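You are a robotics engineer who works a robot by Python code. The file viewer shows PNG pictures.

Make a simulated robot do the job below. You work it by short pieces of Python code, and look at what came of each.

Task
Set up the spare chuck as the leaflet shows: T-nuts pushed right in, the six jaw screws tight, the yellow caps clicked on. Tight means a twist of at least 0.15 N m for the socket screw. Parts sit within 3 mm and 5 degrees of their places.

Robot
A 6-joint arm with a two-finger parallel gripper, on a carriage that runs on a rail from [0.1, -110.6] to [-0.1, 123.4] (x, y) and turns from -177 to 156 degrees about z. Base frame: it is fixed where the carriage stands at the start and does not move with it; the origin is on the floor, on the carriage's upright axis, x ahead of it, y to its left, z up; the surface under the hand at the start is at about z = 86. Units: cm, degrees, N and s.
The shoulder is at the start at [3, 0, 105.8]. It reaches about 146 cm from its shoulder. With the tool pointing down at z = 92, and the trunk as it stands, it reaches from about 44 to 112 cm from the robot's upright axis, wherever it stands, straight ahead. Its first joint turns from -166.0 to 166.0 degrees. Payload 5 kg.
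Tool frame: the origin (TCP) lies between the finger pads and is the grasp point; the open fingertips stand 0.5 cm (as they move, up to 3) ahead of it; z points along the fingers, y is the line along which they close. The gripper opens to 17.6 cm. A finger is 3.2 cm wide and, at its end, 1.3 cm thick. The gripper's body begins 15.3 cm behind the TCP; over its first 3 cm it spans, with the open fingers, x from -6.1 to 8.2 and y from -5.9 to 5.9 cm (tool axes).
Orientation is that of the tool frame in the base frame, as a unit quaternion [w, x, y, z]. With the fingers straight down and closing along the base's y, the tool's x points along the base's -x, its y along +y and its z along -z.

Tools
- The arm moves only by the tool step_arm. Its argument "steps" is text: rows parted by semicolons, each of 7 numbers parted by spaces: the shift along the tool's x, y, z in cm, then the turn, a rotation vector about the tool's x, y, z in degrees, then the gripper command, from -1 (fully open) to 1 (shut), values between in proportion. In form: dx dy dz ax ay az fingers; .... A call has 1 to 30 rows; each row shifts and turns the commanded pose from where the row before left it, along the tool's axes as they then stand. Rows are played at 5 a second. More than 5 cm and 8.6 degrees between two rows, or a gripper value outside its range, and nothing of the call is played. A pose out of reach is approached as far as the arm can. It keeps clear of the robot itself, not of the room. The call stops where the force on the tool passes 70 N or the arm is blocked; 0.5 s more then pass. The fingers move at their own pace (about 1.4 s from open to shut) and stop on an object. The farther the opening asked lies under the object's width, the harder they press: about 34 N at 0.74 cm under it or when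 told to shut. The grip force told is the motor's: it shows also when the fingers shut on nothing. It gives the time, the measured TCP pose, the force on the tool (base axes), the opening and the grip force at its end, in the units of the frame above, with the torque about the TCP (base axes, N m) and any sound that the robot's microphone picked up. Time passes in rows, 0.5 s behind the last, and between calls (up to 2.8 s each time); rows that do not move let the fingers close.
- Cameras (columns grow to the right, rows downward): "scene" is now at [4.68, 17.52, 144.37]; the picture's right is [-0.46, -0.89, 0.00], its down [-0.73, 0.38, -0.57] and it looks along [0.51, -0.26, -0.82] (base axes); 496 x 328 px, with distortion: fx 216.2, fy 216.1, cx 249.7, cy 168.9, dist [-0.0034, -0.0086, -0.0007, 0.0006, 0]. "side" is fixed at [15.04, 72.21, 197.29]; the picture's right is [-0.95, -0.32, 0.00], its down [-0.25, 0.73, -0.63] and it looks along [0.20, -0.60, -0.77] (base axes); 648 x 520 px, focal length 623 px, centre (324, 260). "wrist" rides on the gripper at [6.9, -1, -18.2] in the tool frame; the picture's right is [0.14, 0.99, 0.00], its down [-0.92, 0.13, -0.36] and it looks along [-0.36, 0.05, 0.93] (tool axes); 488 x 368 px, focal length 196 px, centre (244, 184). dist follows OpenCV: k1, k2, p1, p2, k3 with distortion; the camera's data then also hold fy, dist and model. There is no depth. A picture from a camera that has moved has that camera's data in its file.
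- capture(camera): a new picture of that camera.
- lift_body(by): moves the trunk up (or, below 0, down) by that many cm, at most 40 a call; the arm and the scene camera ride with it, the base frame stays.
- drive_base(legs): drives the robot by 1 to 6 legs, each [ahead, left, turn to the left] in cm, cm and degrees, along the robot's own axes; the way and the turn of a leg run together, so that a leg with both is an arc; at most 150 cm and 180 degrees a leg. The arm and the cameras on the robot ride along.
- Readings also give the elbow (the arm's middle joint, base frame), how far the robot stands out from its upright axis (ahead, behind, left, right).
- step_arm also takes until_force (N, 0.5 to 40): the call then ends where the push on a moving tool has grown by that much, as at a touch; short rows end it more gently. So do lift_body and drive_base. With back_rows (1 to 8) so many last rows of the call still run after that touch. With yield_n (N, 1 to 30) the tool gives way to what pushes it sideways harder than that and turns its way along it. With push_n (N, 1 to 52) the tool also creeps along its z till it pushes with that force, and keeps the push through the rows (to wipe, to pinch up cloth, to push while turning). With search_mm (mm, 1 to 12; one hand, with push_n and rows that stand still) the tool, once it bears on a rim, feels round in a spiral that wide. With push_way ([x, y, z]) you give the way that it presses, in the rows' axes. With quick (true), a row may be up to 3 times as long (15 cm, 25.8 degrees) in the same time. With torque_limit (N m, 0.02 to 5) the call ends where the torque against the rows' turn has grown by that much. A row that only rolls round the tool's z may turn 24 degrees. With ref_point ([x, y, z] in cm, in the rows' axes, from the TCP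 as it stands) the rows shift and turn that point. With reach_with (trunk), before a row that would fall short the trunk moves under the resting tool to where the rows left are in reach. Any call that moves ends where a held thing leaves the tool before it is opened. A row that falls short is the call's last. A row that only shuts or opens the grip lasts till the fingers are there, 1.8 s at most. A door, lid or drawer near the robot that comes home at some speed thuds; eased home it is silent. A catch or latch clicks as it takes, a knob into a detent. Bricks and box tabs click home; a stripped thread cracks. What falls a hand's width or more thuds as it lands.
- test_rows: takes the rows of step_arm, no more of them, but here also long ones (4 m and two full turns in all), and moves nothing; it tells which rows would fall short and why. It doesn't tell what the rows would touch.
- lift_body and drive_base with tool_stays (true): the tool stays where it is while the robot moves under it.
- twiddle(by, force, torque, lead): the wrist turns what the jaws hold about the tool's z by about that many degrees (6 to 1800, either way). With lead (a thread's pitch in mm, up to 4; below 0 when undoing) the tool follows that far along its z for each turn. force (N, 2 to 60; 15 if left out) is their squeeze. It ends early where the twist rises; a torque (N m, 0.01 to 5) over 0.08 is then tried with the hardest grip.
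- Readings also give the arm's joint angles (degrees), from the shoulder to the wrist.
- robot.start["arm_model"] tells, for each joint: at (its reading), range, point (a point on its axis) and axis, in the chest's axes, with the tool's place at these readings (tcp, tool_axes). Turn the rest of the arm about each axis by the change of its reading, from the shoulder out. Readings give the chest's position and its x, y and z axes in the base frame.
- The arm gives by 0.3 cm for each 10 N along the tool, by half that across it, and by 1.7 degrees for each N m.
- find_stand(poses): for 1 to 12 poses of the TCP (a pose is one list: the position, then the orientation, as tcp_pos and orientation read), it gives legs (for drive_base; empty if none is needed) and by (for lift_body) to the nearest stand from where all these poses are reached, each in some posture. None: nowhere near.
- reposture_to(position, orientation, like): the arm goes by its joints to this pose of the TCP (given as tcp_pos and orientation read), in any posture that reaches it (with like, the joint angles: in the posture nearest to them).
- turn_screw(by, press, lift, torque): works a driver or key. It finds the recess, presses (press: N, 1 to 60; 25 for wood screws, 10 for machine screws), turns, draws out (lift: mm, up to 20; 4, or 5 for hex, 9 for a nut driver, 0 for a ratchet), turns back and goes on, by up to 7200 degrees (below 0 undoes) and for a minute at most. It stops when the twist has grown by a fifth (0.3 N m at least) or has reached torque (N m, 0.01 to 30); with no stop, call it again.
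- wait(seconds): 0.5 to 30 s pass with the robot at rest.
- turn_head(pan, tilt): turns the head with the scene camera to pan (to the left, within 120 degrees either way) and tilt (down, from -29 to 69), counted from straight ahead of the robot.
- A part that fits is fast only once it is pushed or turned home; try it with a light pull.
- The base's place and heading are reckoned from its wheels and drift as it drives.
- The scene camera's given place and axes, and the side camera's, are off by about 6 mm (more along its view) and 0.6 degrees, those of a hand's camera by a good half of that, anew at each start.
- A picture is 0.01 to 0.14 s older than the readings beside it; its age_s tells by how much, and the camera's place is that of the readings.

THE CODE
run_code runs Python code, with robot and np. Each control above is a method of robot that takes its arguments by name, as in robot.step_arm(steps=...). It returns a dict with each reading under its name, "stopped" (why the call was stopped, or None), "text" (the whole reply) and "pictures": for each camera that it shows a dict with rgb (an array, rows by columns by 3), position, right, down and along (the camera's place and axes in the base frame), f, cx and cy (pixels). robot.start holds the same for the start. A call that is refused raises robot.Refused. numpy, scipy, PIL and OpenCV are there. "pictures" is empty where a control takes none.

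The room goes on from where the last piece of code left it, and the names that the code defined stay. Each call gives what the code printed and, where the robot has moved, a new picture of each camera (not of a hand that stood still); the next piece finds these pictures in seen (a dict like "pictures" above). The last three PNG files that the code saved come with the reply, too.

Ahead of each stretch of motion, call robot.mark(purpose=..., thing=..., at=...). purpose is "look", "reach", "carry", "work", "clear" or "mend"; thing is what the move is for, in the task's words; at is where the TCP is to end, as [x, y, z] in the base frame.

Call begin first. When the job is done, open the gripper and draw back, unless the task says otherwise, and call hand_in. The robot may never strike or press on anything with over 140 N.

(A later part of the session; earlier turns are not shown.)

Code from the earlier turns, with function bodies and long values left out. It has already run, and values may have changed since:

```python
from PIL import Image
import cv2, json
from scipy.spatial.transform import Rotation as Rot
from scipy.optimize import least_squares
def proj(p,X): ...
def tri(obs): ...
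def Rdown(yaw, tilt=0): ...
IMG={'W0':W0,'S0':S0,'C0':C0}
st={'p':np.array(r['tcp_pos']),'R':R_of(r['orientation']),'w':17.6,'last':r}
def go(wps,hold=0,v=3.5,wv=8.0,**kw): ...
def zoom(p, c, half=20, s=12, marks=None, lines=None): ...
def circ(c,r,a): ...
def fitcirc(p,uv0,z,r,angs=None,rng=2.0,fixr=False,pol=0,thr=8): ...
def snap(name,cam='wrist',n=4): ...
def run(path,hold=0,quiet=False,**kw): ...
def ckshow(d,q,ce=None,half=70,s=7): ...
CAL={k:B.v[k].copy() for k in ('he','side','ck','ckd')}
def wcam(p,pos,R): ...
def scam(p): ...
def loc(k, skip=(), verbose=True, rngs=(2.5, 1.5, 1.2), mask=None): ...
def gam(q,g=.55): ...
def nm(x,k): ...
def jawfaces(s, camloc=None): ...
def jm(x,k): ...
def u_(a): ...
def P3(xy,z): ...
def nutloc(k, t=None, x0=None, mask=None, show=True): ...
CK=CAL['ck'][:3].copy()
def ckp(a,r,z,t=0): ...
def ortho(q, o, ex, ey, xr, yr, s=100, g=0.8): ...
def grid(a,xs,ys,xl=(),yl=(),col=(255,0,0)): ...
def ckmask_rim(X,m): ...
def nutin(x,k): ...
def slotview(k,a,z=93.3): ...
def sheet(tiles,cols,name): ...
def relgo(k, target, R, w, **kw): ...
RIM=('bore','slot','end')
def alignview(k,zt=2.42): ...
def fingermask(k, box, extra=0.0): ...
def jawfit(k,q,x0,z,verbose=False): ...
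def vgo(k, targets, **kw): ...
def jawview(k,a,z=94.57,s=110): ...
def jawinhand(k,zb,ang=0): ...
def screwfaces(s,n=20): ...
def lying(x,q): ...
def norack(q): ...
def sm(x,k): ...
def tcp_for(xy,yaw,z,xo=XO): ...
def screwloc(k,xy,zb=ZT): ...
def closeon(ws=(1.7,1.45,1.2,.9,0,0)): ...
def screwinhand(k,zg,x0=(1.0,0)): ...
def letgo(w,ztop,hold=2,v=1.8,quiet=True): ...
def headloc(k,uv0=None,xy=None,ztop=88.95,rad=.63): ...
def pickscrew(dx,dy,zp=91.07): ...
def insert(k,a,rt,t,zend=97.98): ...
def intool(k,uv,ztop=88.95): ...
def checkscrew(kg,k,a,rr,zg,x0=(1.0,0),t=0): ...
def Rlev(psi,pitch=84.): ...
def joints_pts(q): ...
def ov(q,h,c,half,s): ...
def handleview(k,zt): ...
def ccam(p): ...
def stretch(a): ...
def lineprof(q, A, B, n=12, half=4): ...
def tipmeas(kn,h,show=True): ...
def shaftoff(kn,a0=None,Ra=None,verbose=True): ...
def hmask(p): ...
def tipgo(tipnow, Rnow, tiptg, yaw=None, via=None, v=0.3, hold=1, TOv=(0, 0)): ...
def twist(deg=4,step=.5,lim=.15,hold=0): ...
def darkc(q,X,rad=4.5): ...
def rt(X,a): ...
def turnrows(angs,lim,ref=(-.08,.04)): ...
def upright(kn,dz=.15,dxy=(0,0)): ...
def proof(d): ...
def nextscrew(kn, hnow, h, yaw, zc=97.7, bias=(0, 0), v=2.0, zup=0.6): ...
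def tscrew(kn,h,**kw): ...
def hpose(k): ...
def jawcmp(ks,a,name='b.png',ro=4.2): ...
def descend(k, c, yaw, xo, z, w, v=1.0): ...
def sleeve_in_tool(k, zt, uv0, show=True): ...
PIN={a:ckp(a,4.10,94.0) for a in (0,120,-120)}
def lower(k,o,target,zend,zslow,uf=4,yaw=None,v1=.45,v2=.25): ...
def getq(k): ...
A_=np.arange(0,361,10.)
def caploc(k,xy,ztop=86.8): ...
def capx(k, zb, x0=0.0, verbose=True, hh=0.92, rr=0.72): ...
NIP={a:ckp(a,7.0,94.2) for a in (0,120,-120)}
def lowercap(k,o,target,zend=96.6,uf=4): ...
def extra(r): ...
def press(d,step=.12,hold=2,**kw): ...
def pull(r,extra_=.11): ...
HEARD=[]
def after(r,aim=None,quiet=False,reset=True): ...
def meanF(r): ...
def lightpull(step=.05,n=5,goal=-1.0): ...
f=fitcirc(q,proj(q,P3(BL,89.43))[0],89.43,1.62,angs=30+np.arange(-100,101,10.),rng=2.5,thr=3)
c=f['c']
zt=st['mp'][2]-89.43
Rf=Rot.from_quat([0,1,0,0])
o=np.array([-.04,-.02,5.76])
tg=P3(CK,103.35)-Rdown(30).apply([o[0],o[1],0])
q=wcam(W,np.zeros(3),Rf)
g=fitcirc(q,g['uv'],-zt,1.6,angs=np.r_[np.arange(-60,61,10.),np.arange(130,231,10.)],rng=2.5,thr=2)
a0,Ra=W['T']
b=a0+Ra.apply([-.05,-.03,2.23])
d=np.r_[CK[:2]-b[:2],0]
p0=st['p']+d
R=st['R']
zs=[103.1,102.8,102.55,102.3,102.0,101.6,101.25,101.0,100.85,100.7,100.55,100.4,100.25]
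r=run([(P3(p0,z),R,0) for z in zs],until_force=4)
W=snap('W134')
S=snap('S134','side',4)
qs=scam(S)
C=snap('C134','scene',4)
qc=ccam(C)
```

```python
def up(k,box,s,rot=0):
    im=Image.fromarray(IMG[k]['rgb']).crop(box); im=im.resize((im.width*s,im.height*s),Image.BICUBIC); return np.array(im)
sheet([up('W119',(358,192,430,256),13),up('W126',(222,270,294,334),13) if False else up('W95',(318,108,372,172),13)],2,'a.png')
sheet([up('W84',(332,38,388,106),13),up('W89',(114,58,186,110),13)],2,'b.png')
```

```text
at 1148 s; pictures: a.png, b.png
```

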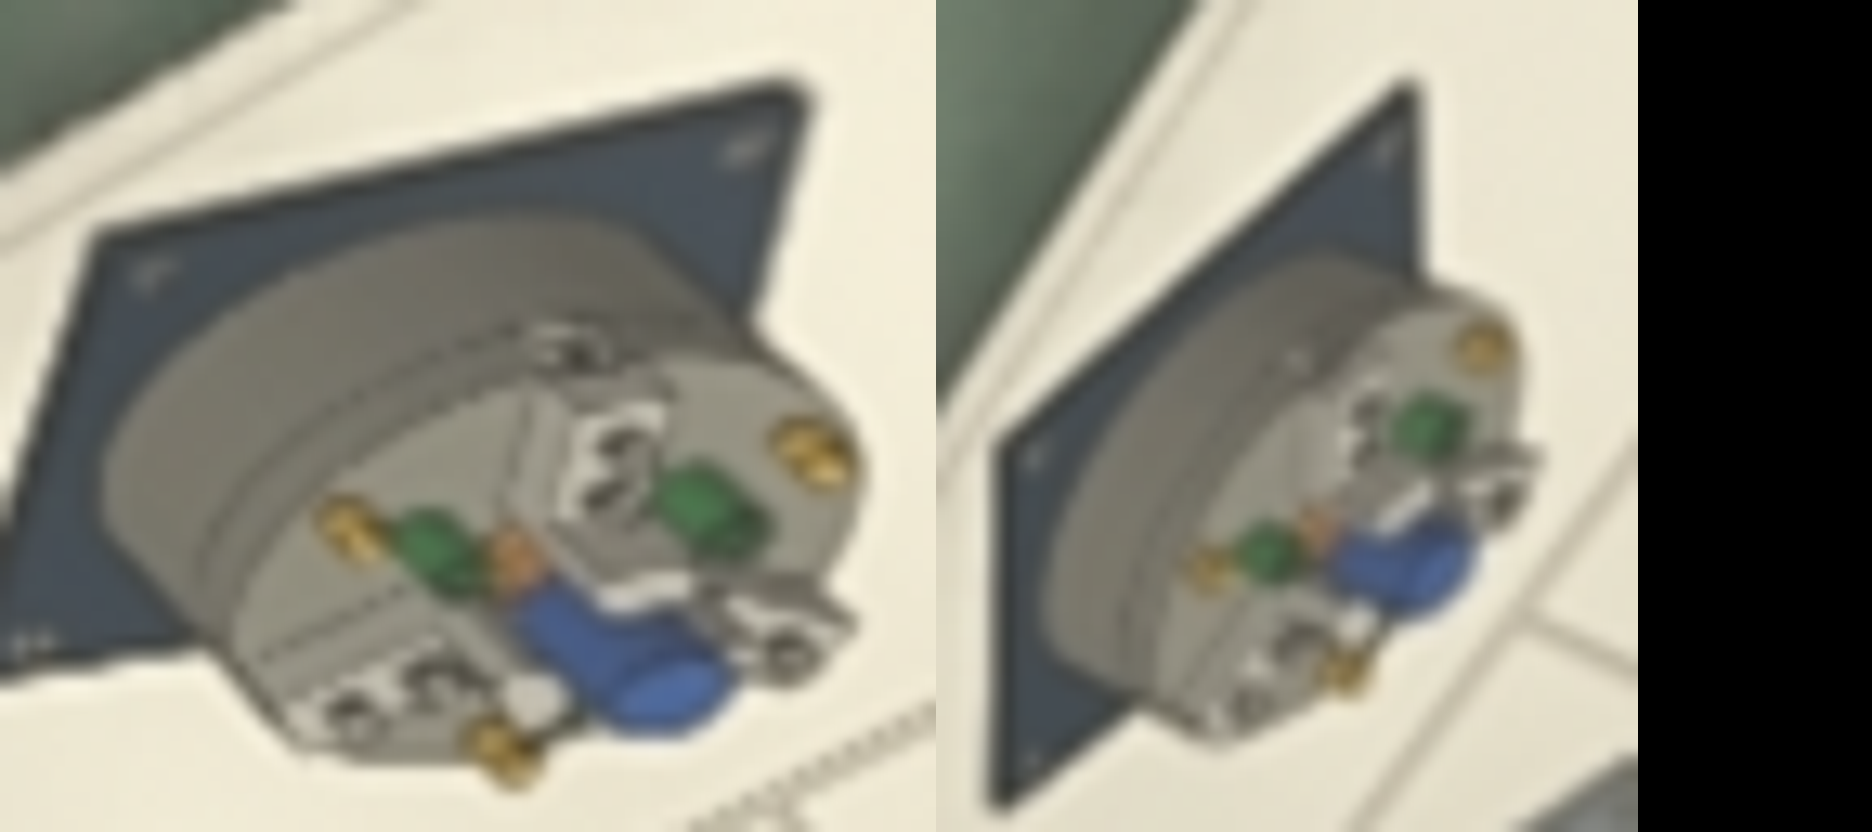

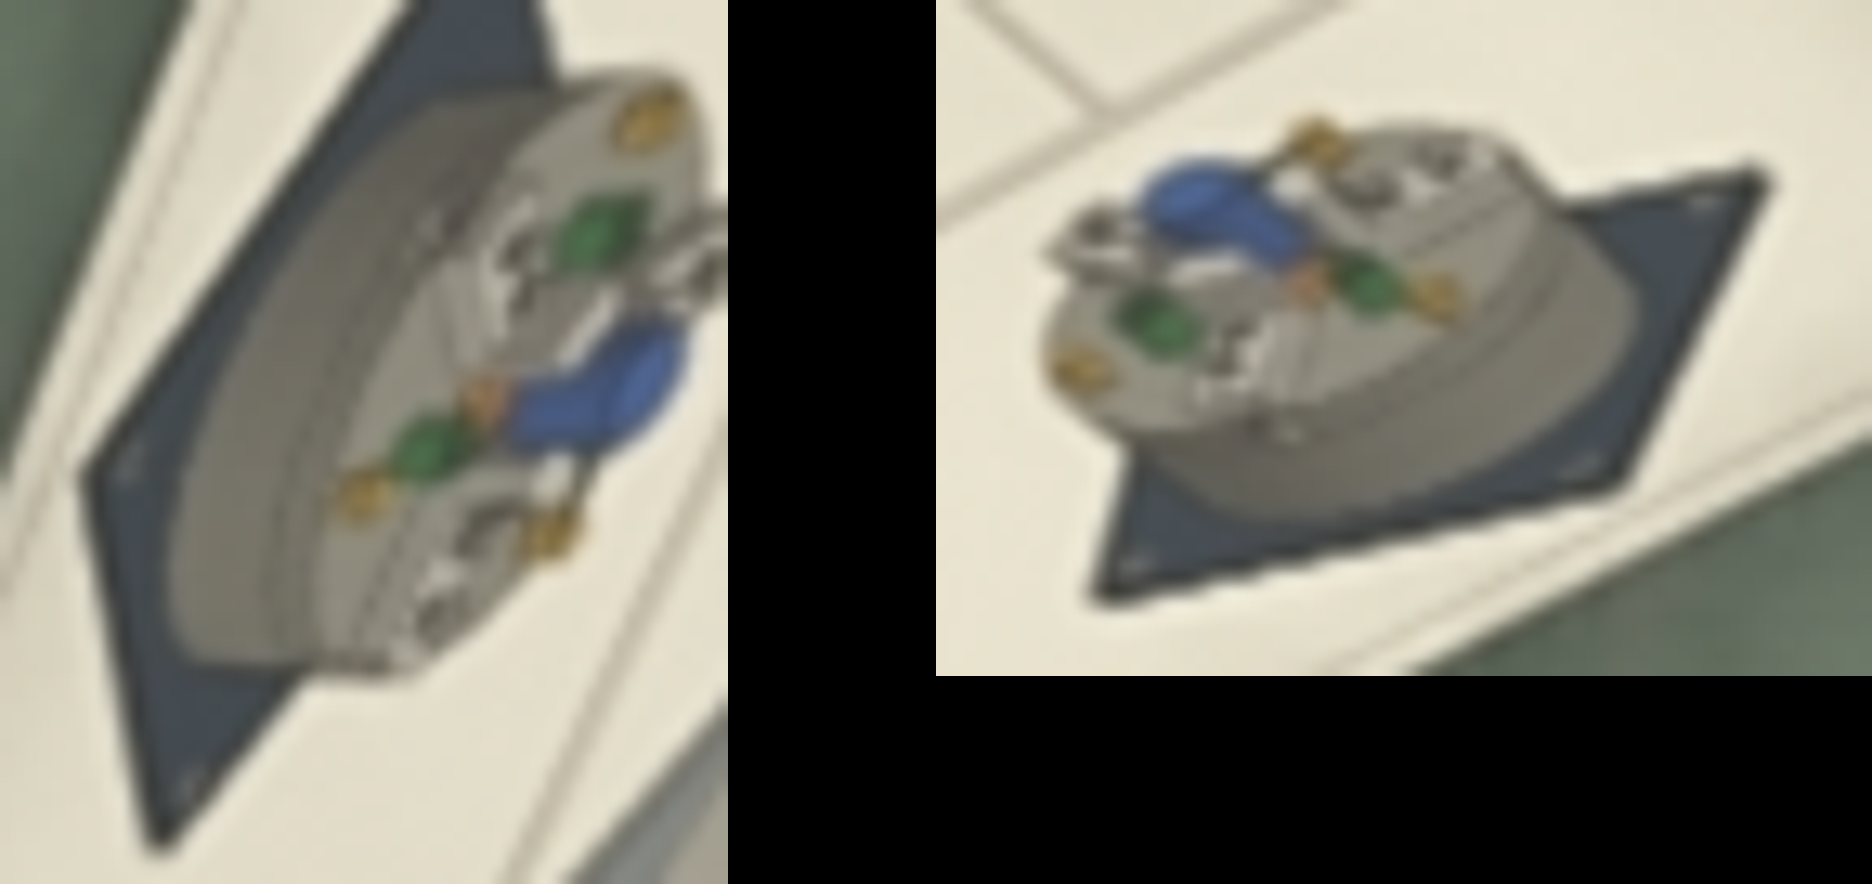

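```python
q=IMG['W115']['q']; qs=scam(IMG['S131'])
B1,e1=tri([(q,(194.5,41.5)),(qs,(347.8,245.3))]); B2,e2=tri([(q,(324,63)),(qs,(324.5,302.6))]); print(B1-CK,e1,B2-CK,e2)
a_=np.mean(np.abs([B1[0]-CK[0],B1[1]-CK[1],B2[0]-CK[0],B2[1]-CK[1]])); zb_=(B1[2]+B2[2])/2
pts=[(ckp(-120,7,94.05),(352,528)),(ckp(120,7,94.05),(812,452)),(ckp(0,7,94.05),(503,752)),(ckp(-120,4.1,94.2),(438,552)),(ckp(120,4.1,94.2),(712,510)),
 (ckp(180,6.4,95.15),(622,445)),(ckp(180,4.2,95.15),(605,495)),(ckp(-60,6.4,95.15),(352,712)),(ckp(-60,4.2,95.15),(438,680)),(ckp(60,6.4,95.2),(785,655)),
 (ckp(180,2.55,96.8),(645,590)),(ckp(-60,2.55,96.8),(535,700)),
 (P3(CK,zb_)+[-a_,-a_,0],(155,272)),(P3(CK,zb_)+[-a_,a_,0],(745,150)),(P3(CK,zb_)+[a_,-a_,0],(30,640))]
X_=np.array([p[0]-P3(CK,94) for p in pts]); U=np.array([p[1] for p in pts],float)
def pj(m,X): M=np.r_[m,1].reshape(3,4); h=np.c_[X,np.ones(len(X))]@M.T; return h[:,:2]/h[:,2:]
m0=np.r_[np.linalg.lstsq(np.c_[X_,np.ones(len(X_))],U,rcond=None)[0].T.ravel(),0,0,0]
s=least_squares(lambda m:(pj(m,X_)-U).ravel(),m0); print('rms',np.sqrt(np.mean(s.fun**2)))
for z in (97.0,97.7,98.4,99.0): print(z,np.round(pj(s.x,np.array([[0,0,z-94]]))[0]))
a=up('W119',(358,192,430,256),13).copy()
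for z,col in ((98.4,(255,0,255)),(94.87,(255,0,255)),(97.0,(0,255,255))):
    cv2.polylines(a,[np.round(pj(s.x,circ(np.array([0,0,z-94.]),1.65,A_))).astype(np.int32)],False,col,1,cv2.LINE_AA)
Image.fromarray(a).save('a.png')
```

```text
[-8.497 -8.469 -5.845] [[0.5, 0.9], [0.4, -0.2]] [-8.515  8.516 -5.798] [[0.0, 0.4], [0.2, -0.0]]
rms 2.8813211076589718
97.0 [635. 659.]
97.7 [655. 679.]
98.4 [676. 700.]
99.0 [693. 718.]
at 1148 s; pictures: a.png
```

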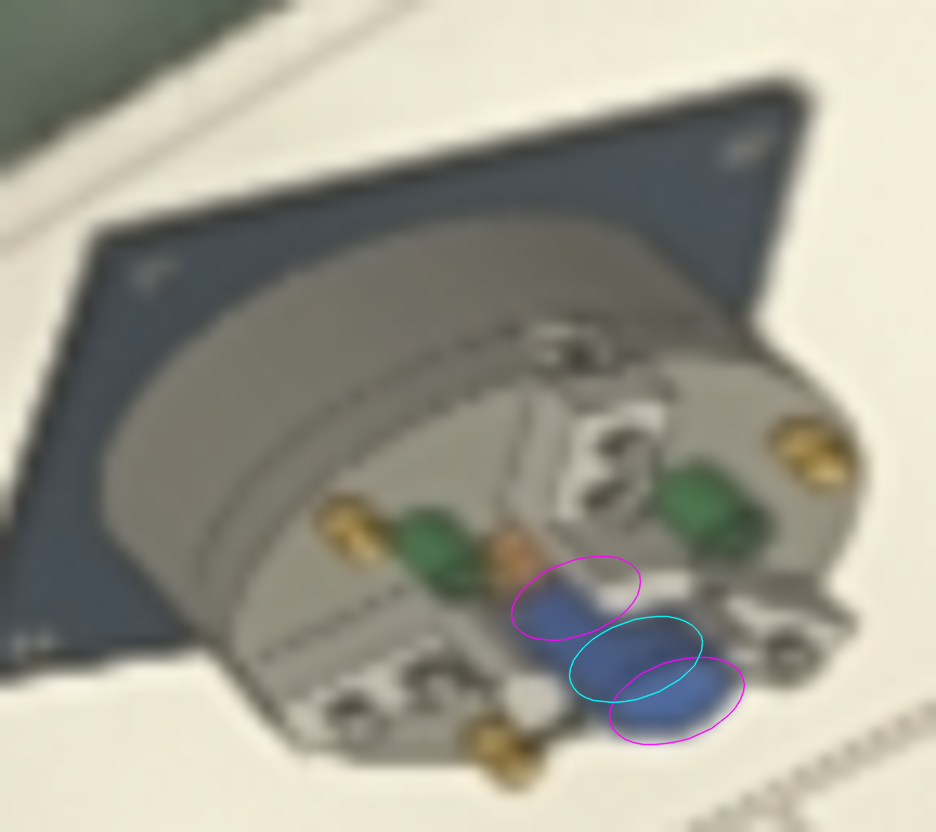

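```python
p0=st['p'].copy(); R=st['R']
end=np.array([47.0,-10.2,113.0])
robot.mark(purpose='clear',thing='blue centre piece and the finished chuck',at=[float(x) for x in end])
run([(p0,R,3.7),(p0,R,4.2),(p0,R,4.5)],quiet=True)
r=go([(P3(p0,103.5),None,5.0,1.5),(end,None,12.0)],v=2.6,hold=2)
W=snap('W135',n=6); loc('W135',skip=RIM); S=snap('S135','side',8); qs=scam(S); C=snap('C135','scene',8); qc=ccam(C); q=W['q']
def model(q):
    L=[proj(q,circ(P3(CK,98.4),1.65,A_))]+[proj(q,circ(P3(PIN[a],95.15),.87,A_)) for a in PIN]+[proj(q,circ(P3(NIP[a],94.45),.7,A_)) for a in NIP]+[proj(q,circ(ckp(a,r_,95.45),.63,A_)) for a in (180,60,-60) for r_ in (4.2,6.4)]
    L+=[proj(q,[ckp(a,r_,94.75,t_) for r_,t_ in ((3.3,-1.32),(7.97,-1.32),(7.97,1.32),(3.3,1.32))]) for a in (180,60,-60)]
    return L
sheet([zoom(gam(q,1.2),proj(q,P3(CK,95))[0],52,9,None,model(q)),zoom(qs,proj(qs,P3(CK,94))[0],46,10,None,model(qs))],2,'a.png')
sheet([zoom(gam(q,1.2),proj(q,P3(CK,95))[0],52,9),zoom(qs,proj(qs,P3(CK,94))[0],46,10)],2,'b.png')
f=fitcirc(q,proj(q,P3(CK,98.4))[0],98.4,1.62,angs=30+np.arange(-100,101,10.),rng=2,thr=3); print('blue top',f['c']-P3(CK,98.4),f['r']); print(HEARD)
```

```text
t 1151.5 p [46.86, -10.06, 113.01] yaw 29.55 z [0.003, 0.003, -1.0] F [-0.3, 1.5, -0.2] M [0.03, -0.05, 0.01] w 12.02 gf 0.1 stop None
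   | mean force: [-0.27, -0.2, 0.43]
   | joints allow a turn about the tool's z of: [150.0, -190.0]
   aim [ 47.  -10.2 113. ] err [-0.14  0.14  0.01] [-0.11  0.21  0.04] [ 0.17 -0.19 -0.45] [ 0.07 -0.11 -0.27]
W135 pose [ 46.957 -10.102 112.977] e [ 0.082 -0.078 -0.045 -0.009 -0.013 -0.001] n 96 med 0.07 vs cmd [-0.043  0.098 -0.023] [ 0.111 -0.163 -0.361]
blue top [-0.064 -0.088  0.   ] 1.7186190848310146
[(1097.3, 'snap'), (1130.3, 'snap')]
at 1152 s; pictures: scene, wrist, side, a.png, b.png
```

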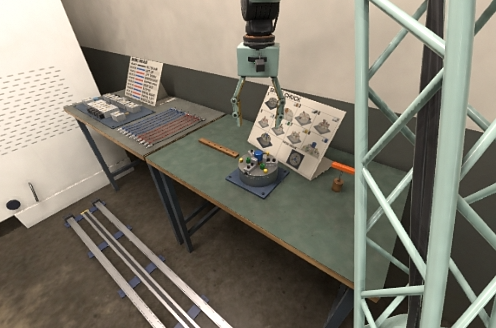

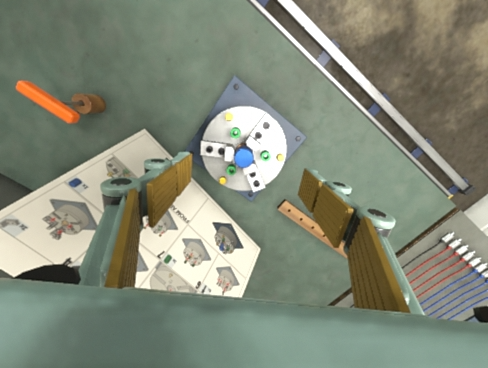

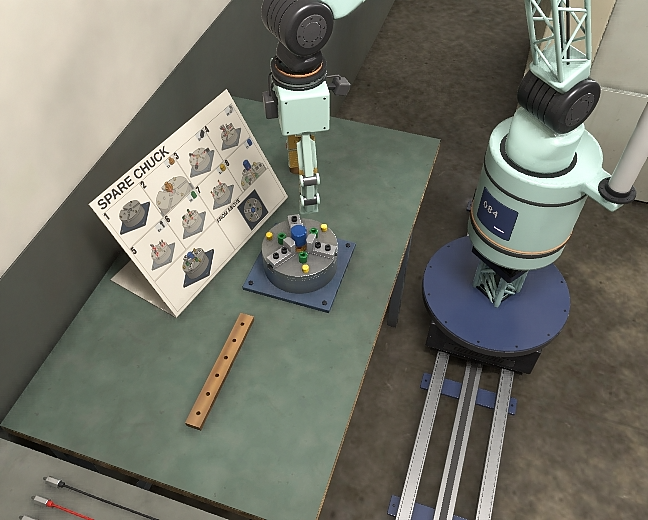

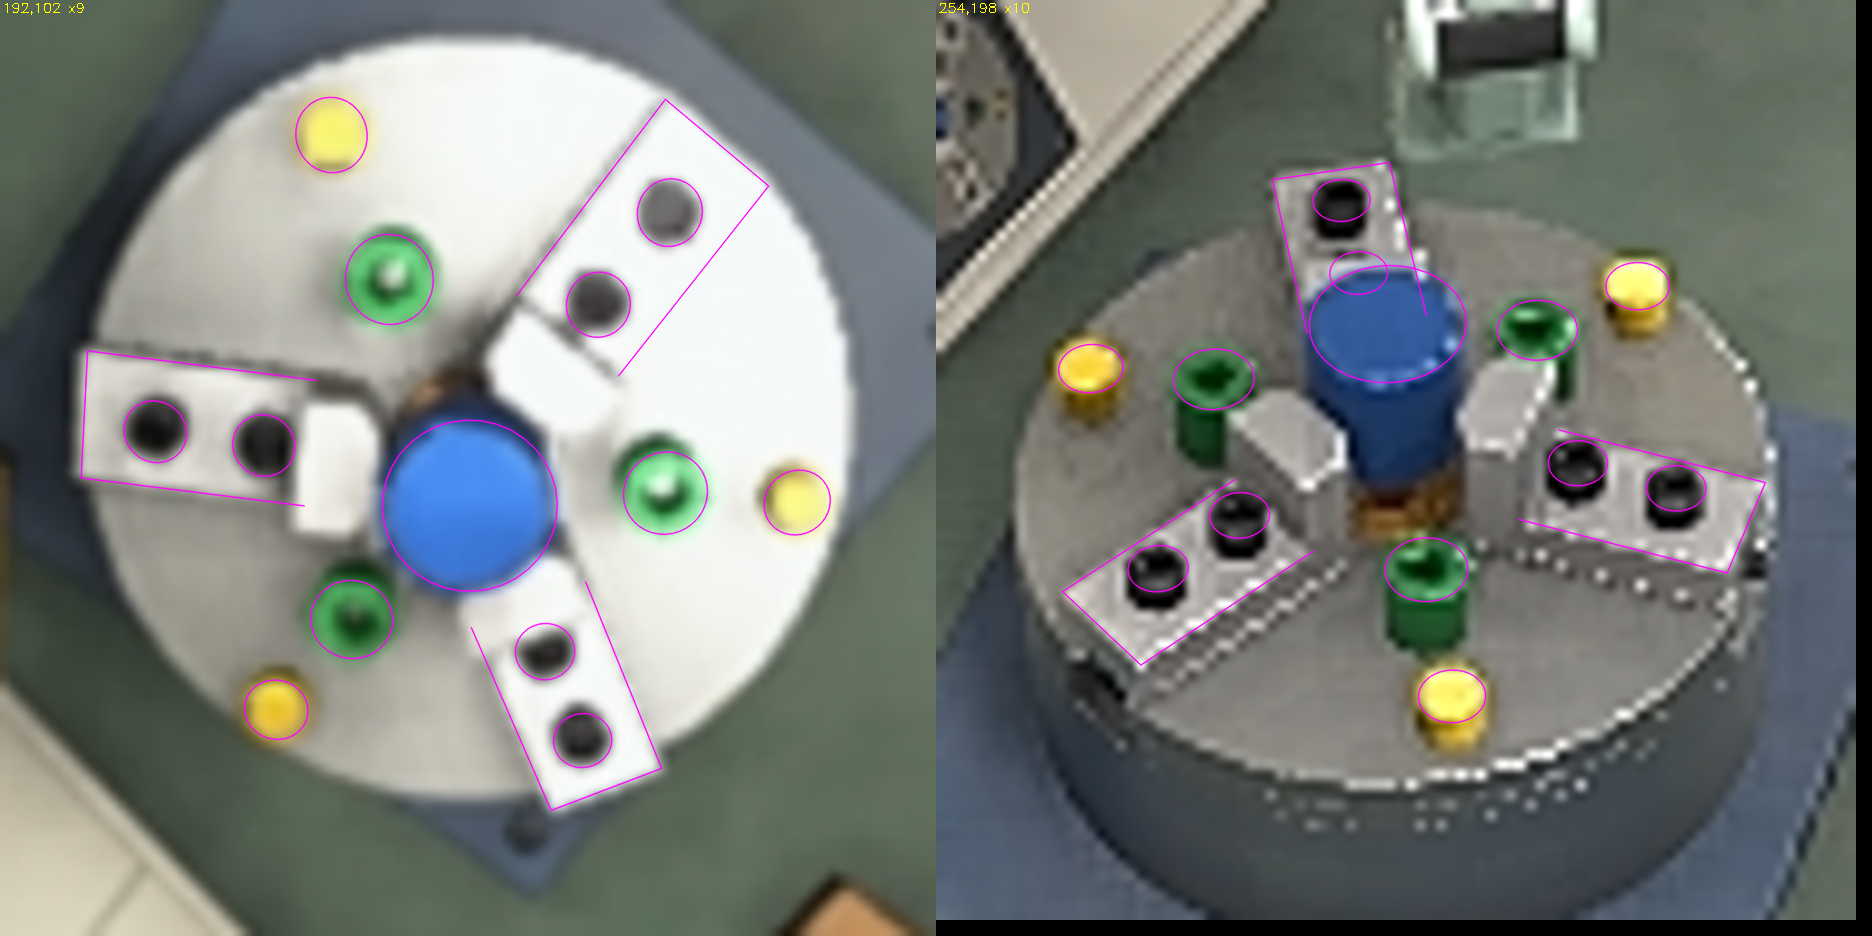

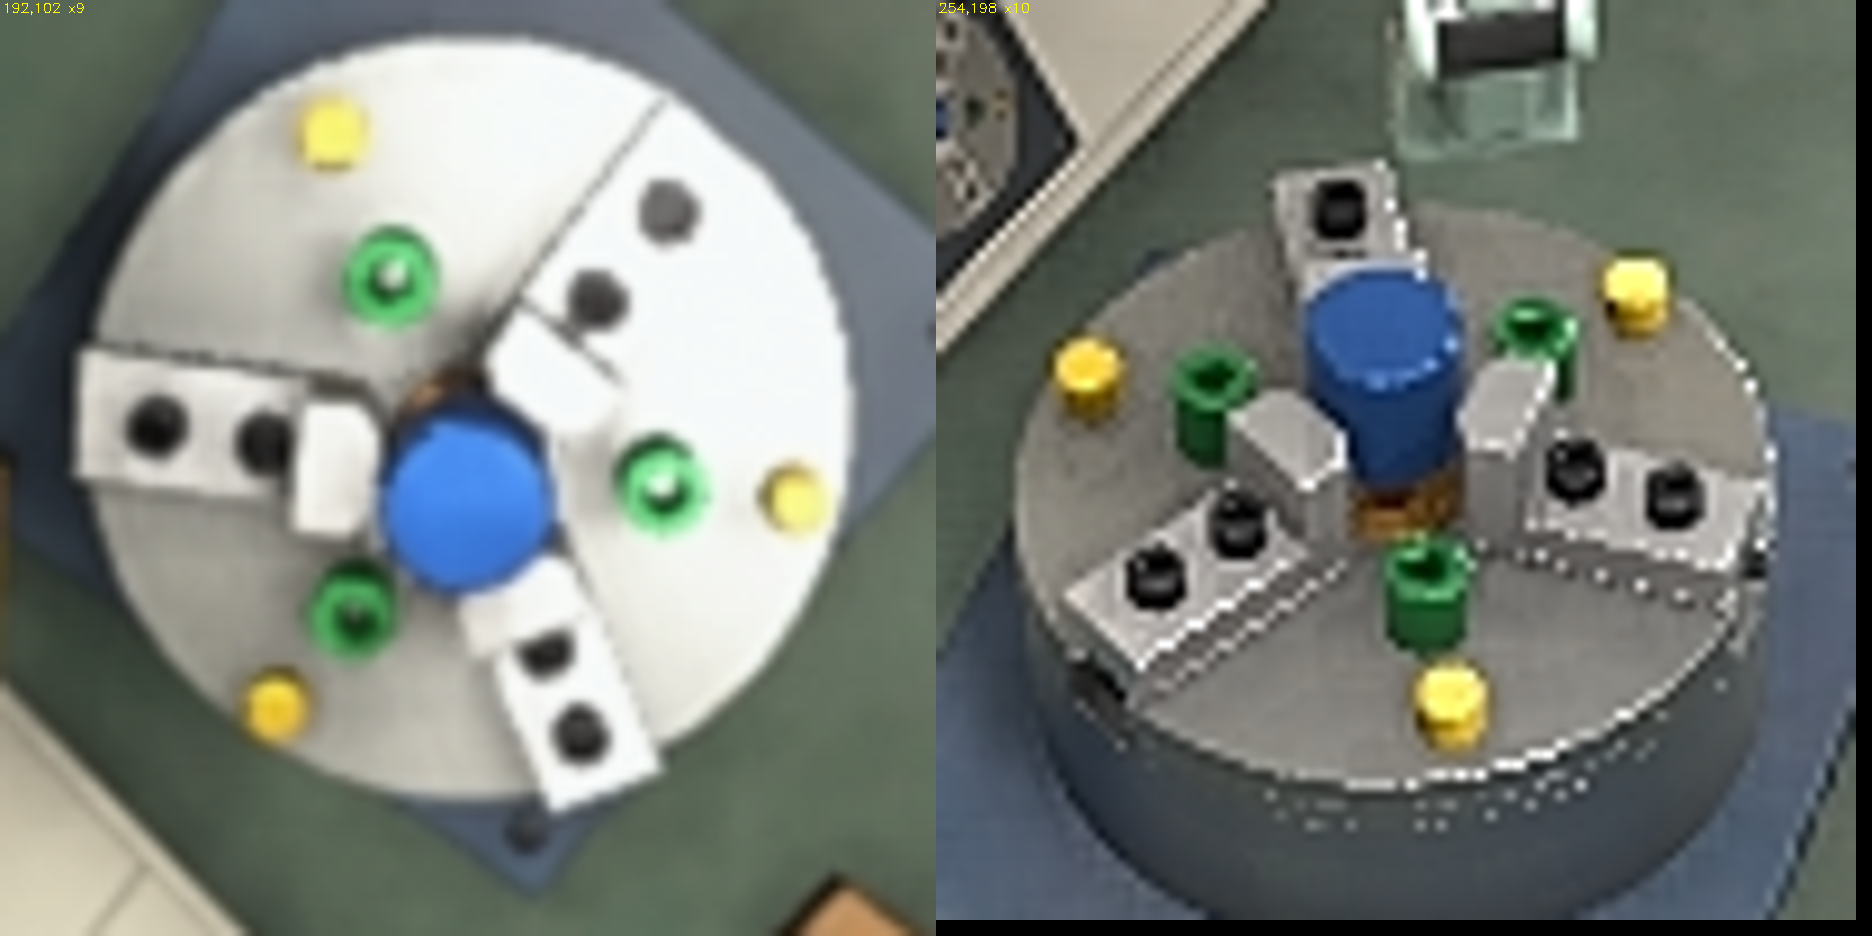

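```python
a=np.array(Image.fromarray(robot.start['pictures']['side']['rgb']).crop((80,80,450,440)).resize((925,900),Image.LANCZOS))
b=np.array(Image.fromarray(IMG['S135']['rgb']).crop((80,80,450,440)).resize((925,900),Image.LANCZOS))
sheet([a,b],2,'a.png')
```

```text
at 1152 s; pictures: a.png
```

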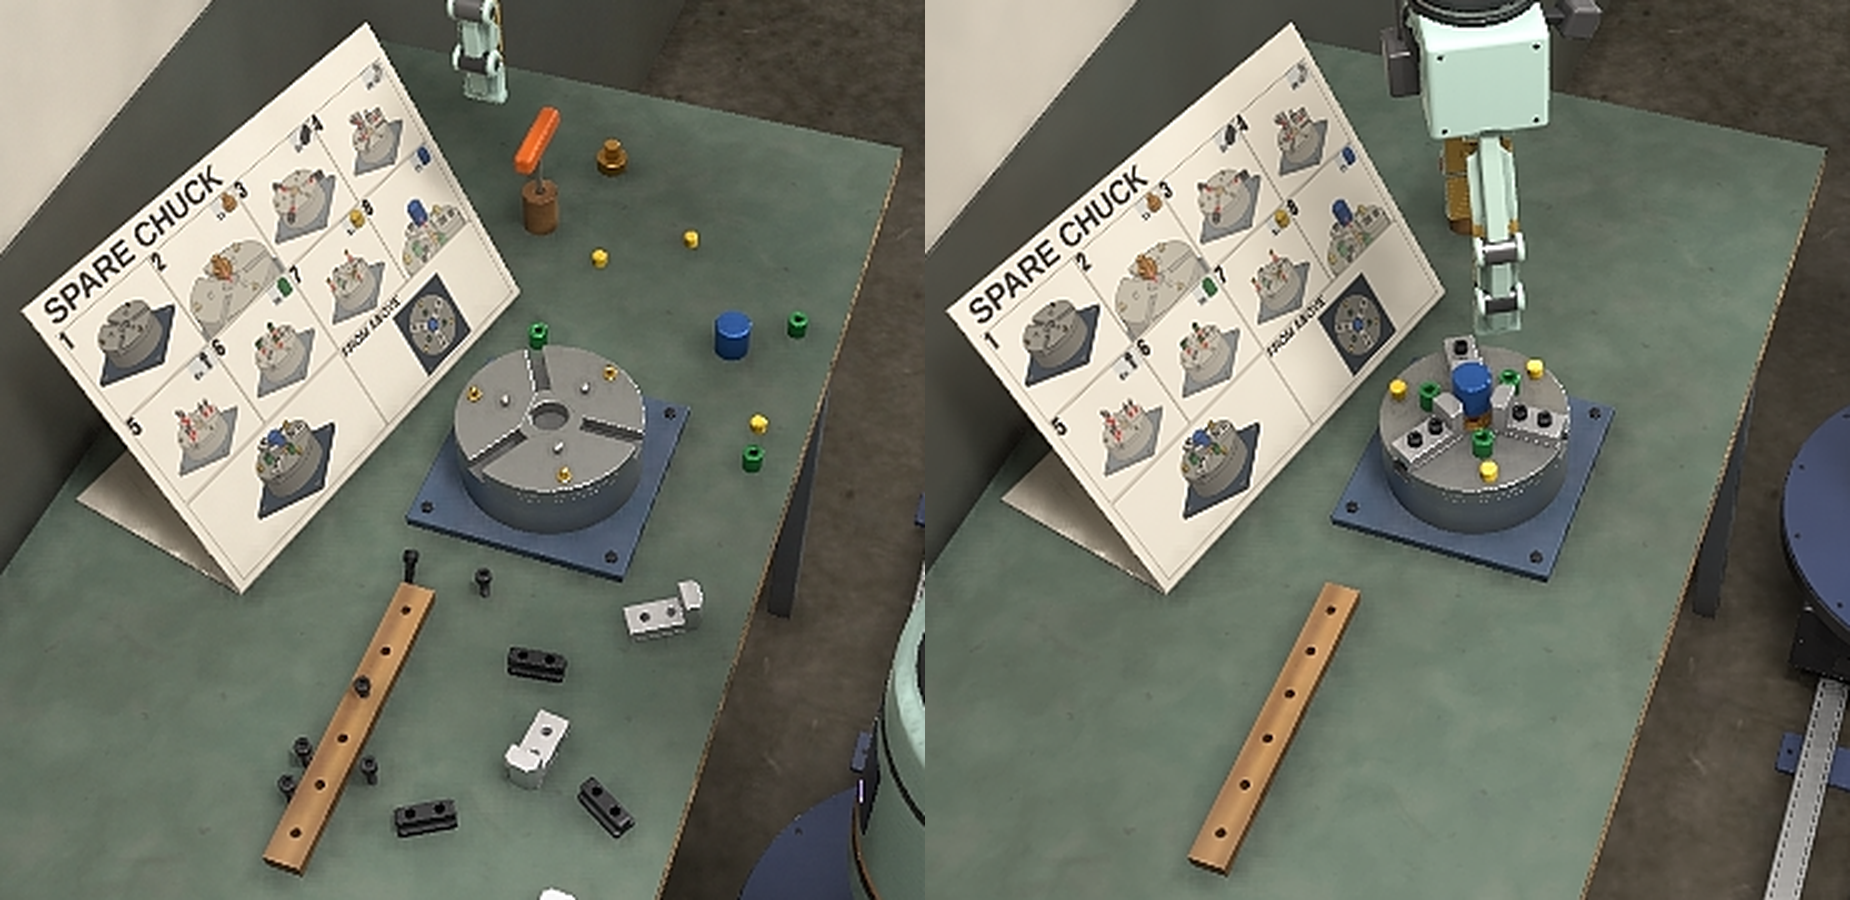

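Request:
hand_in()

```text
Handed in.
```

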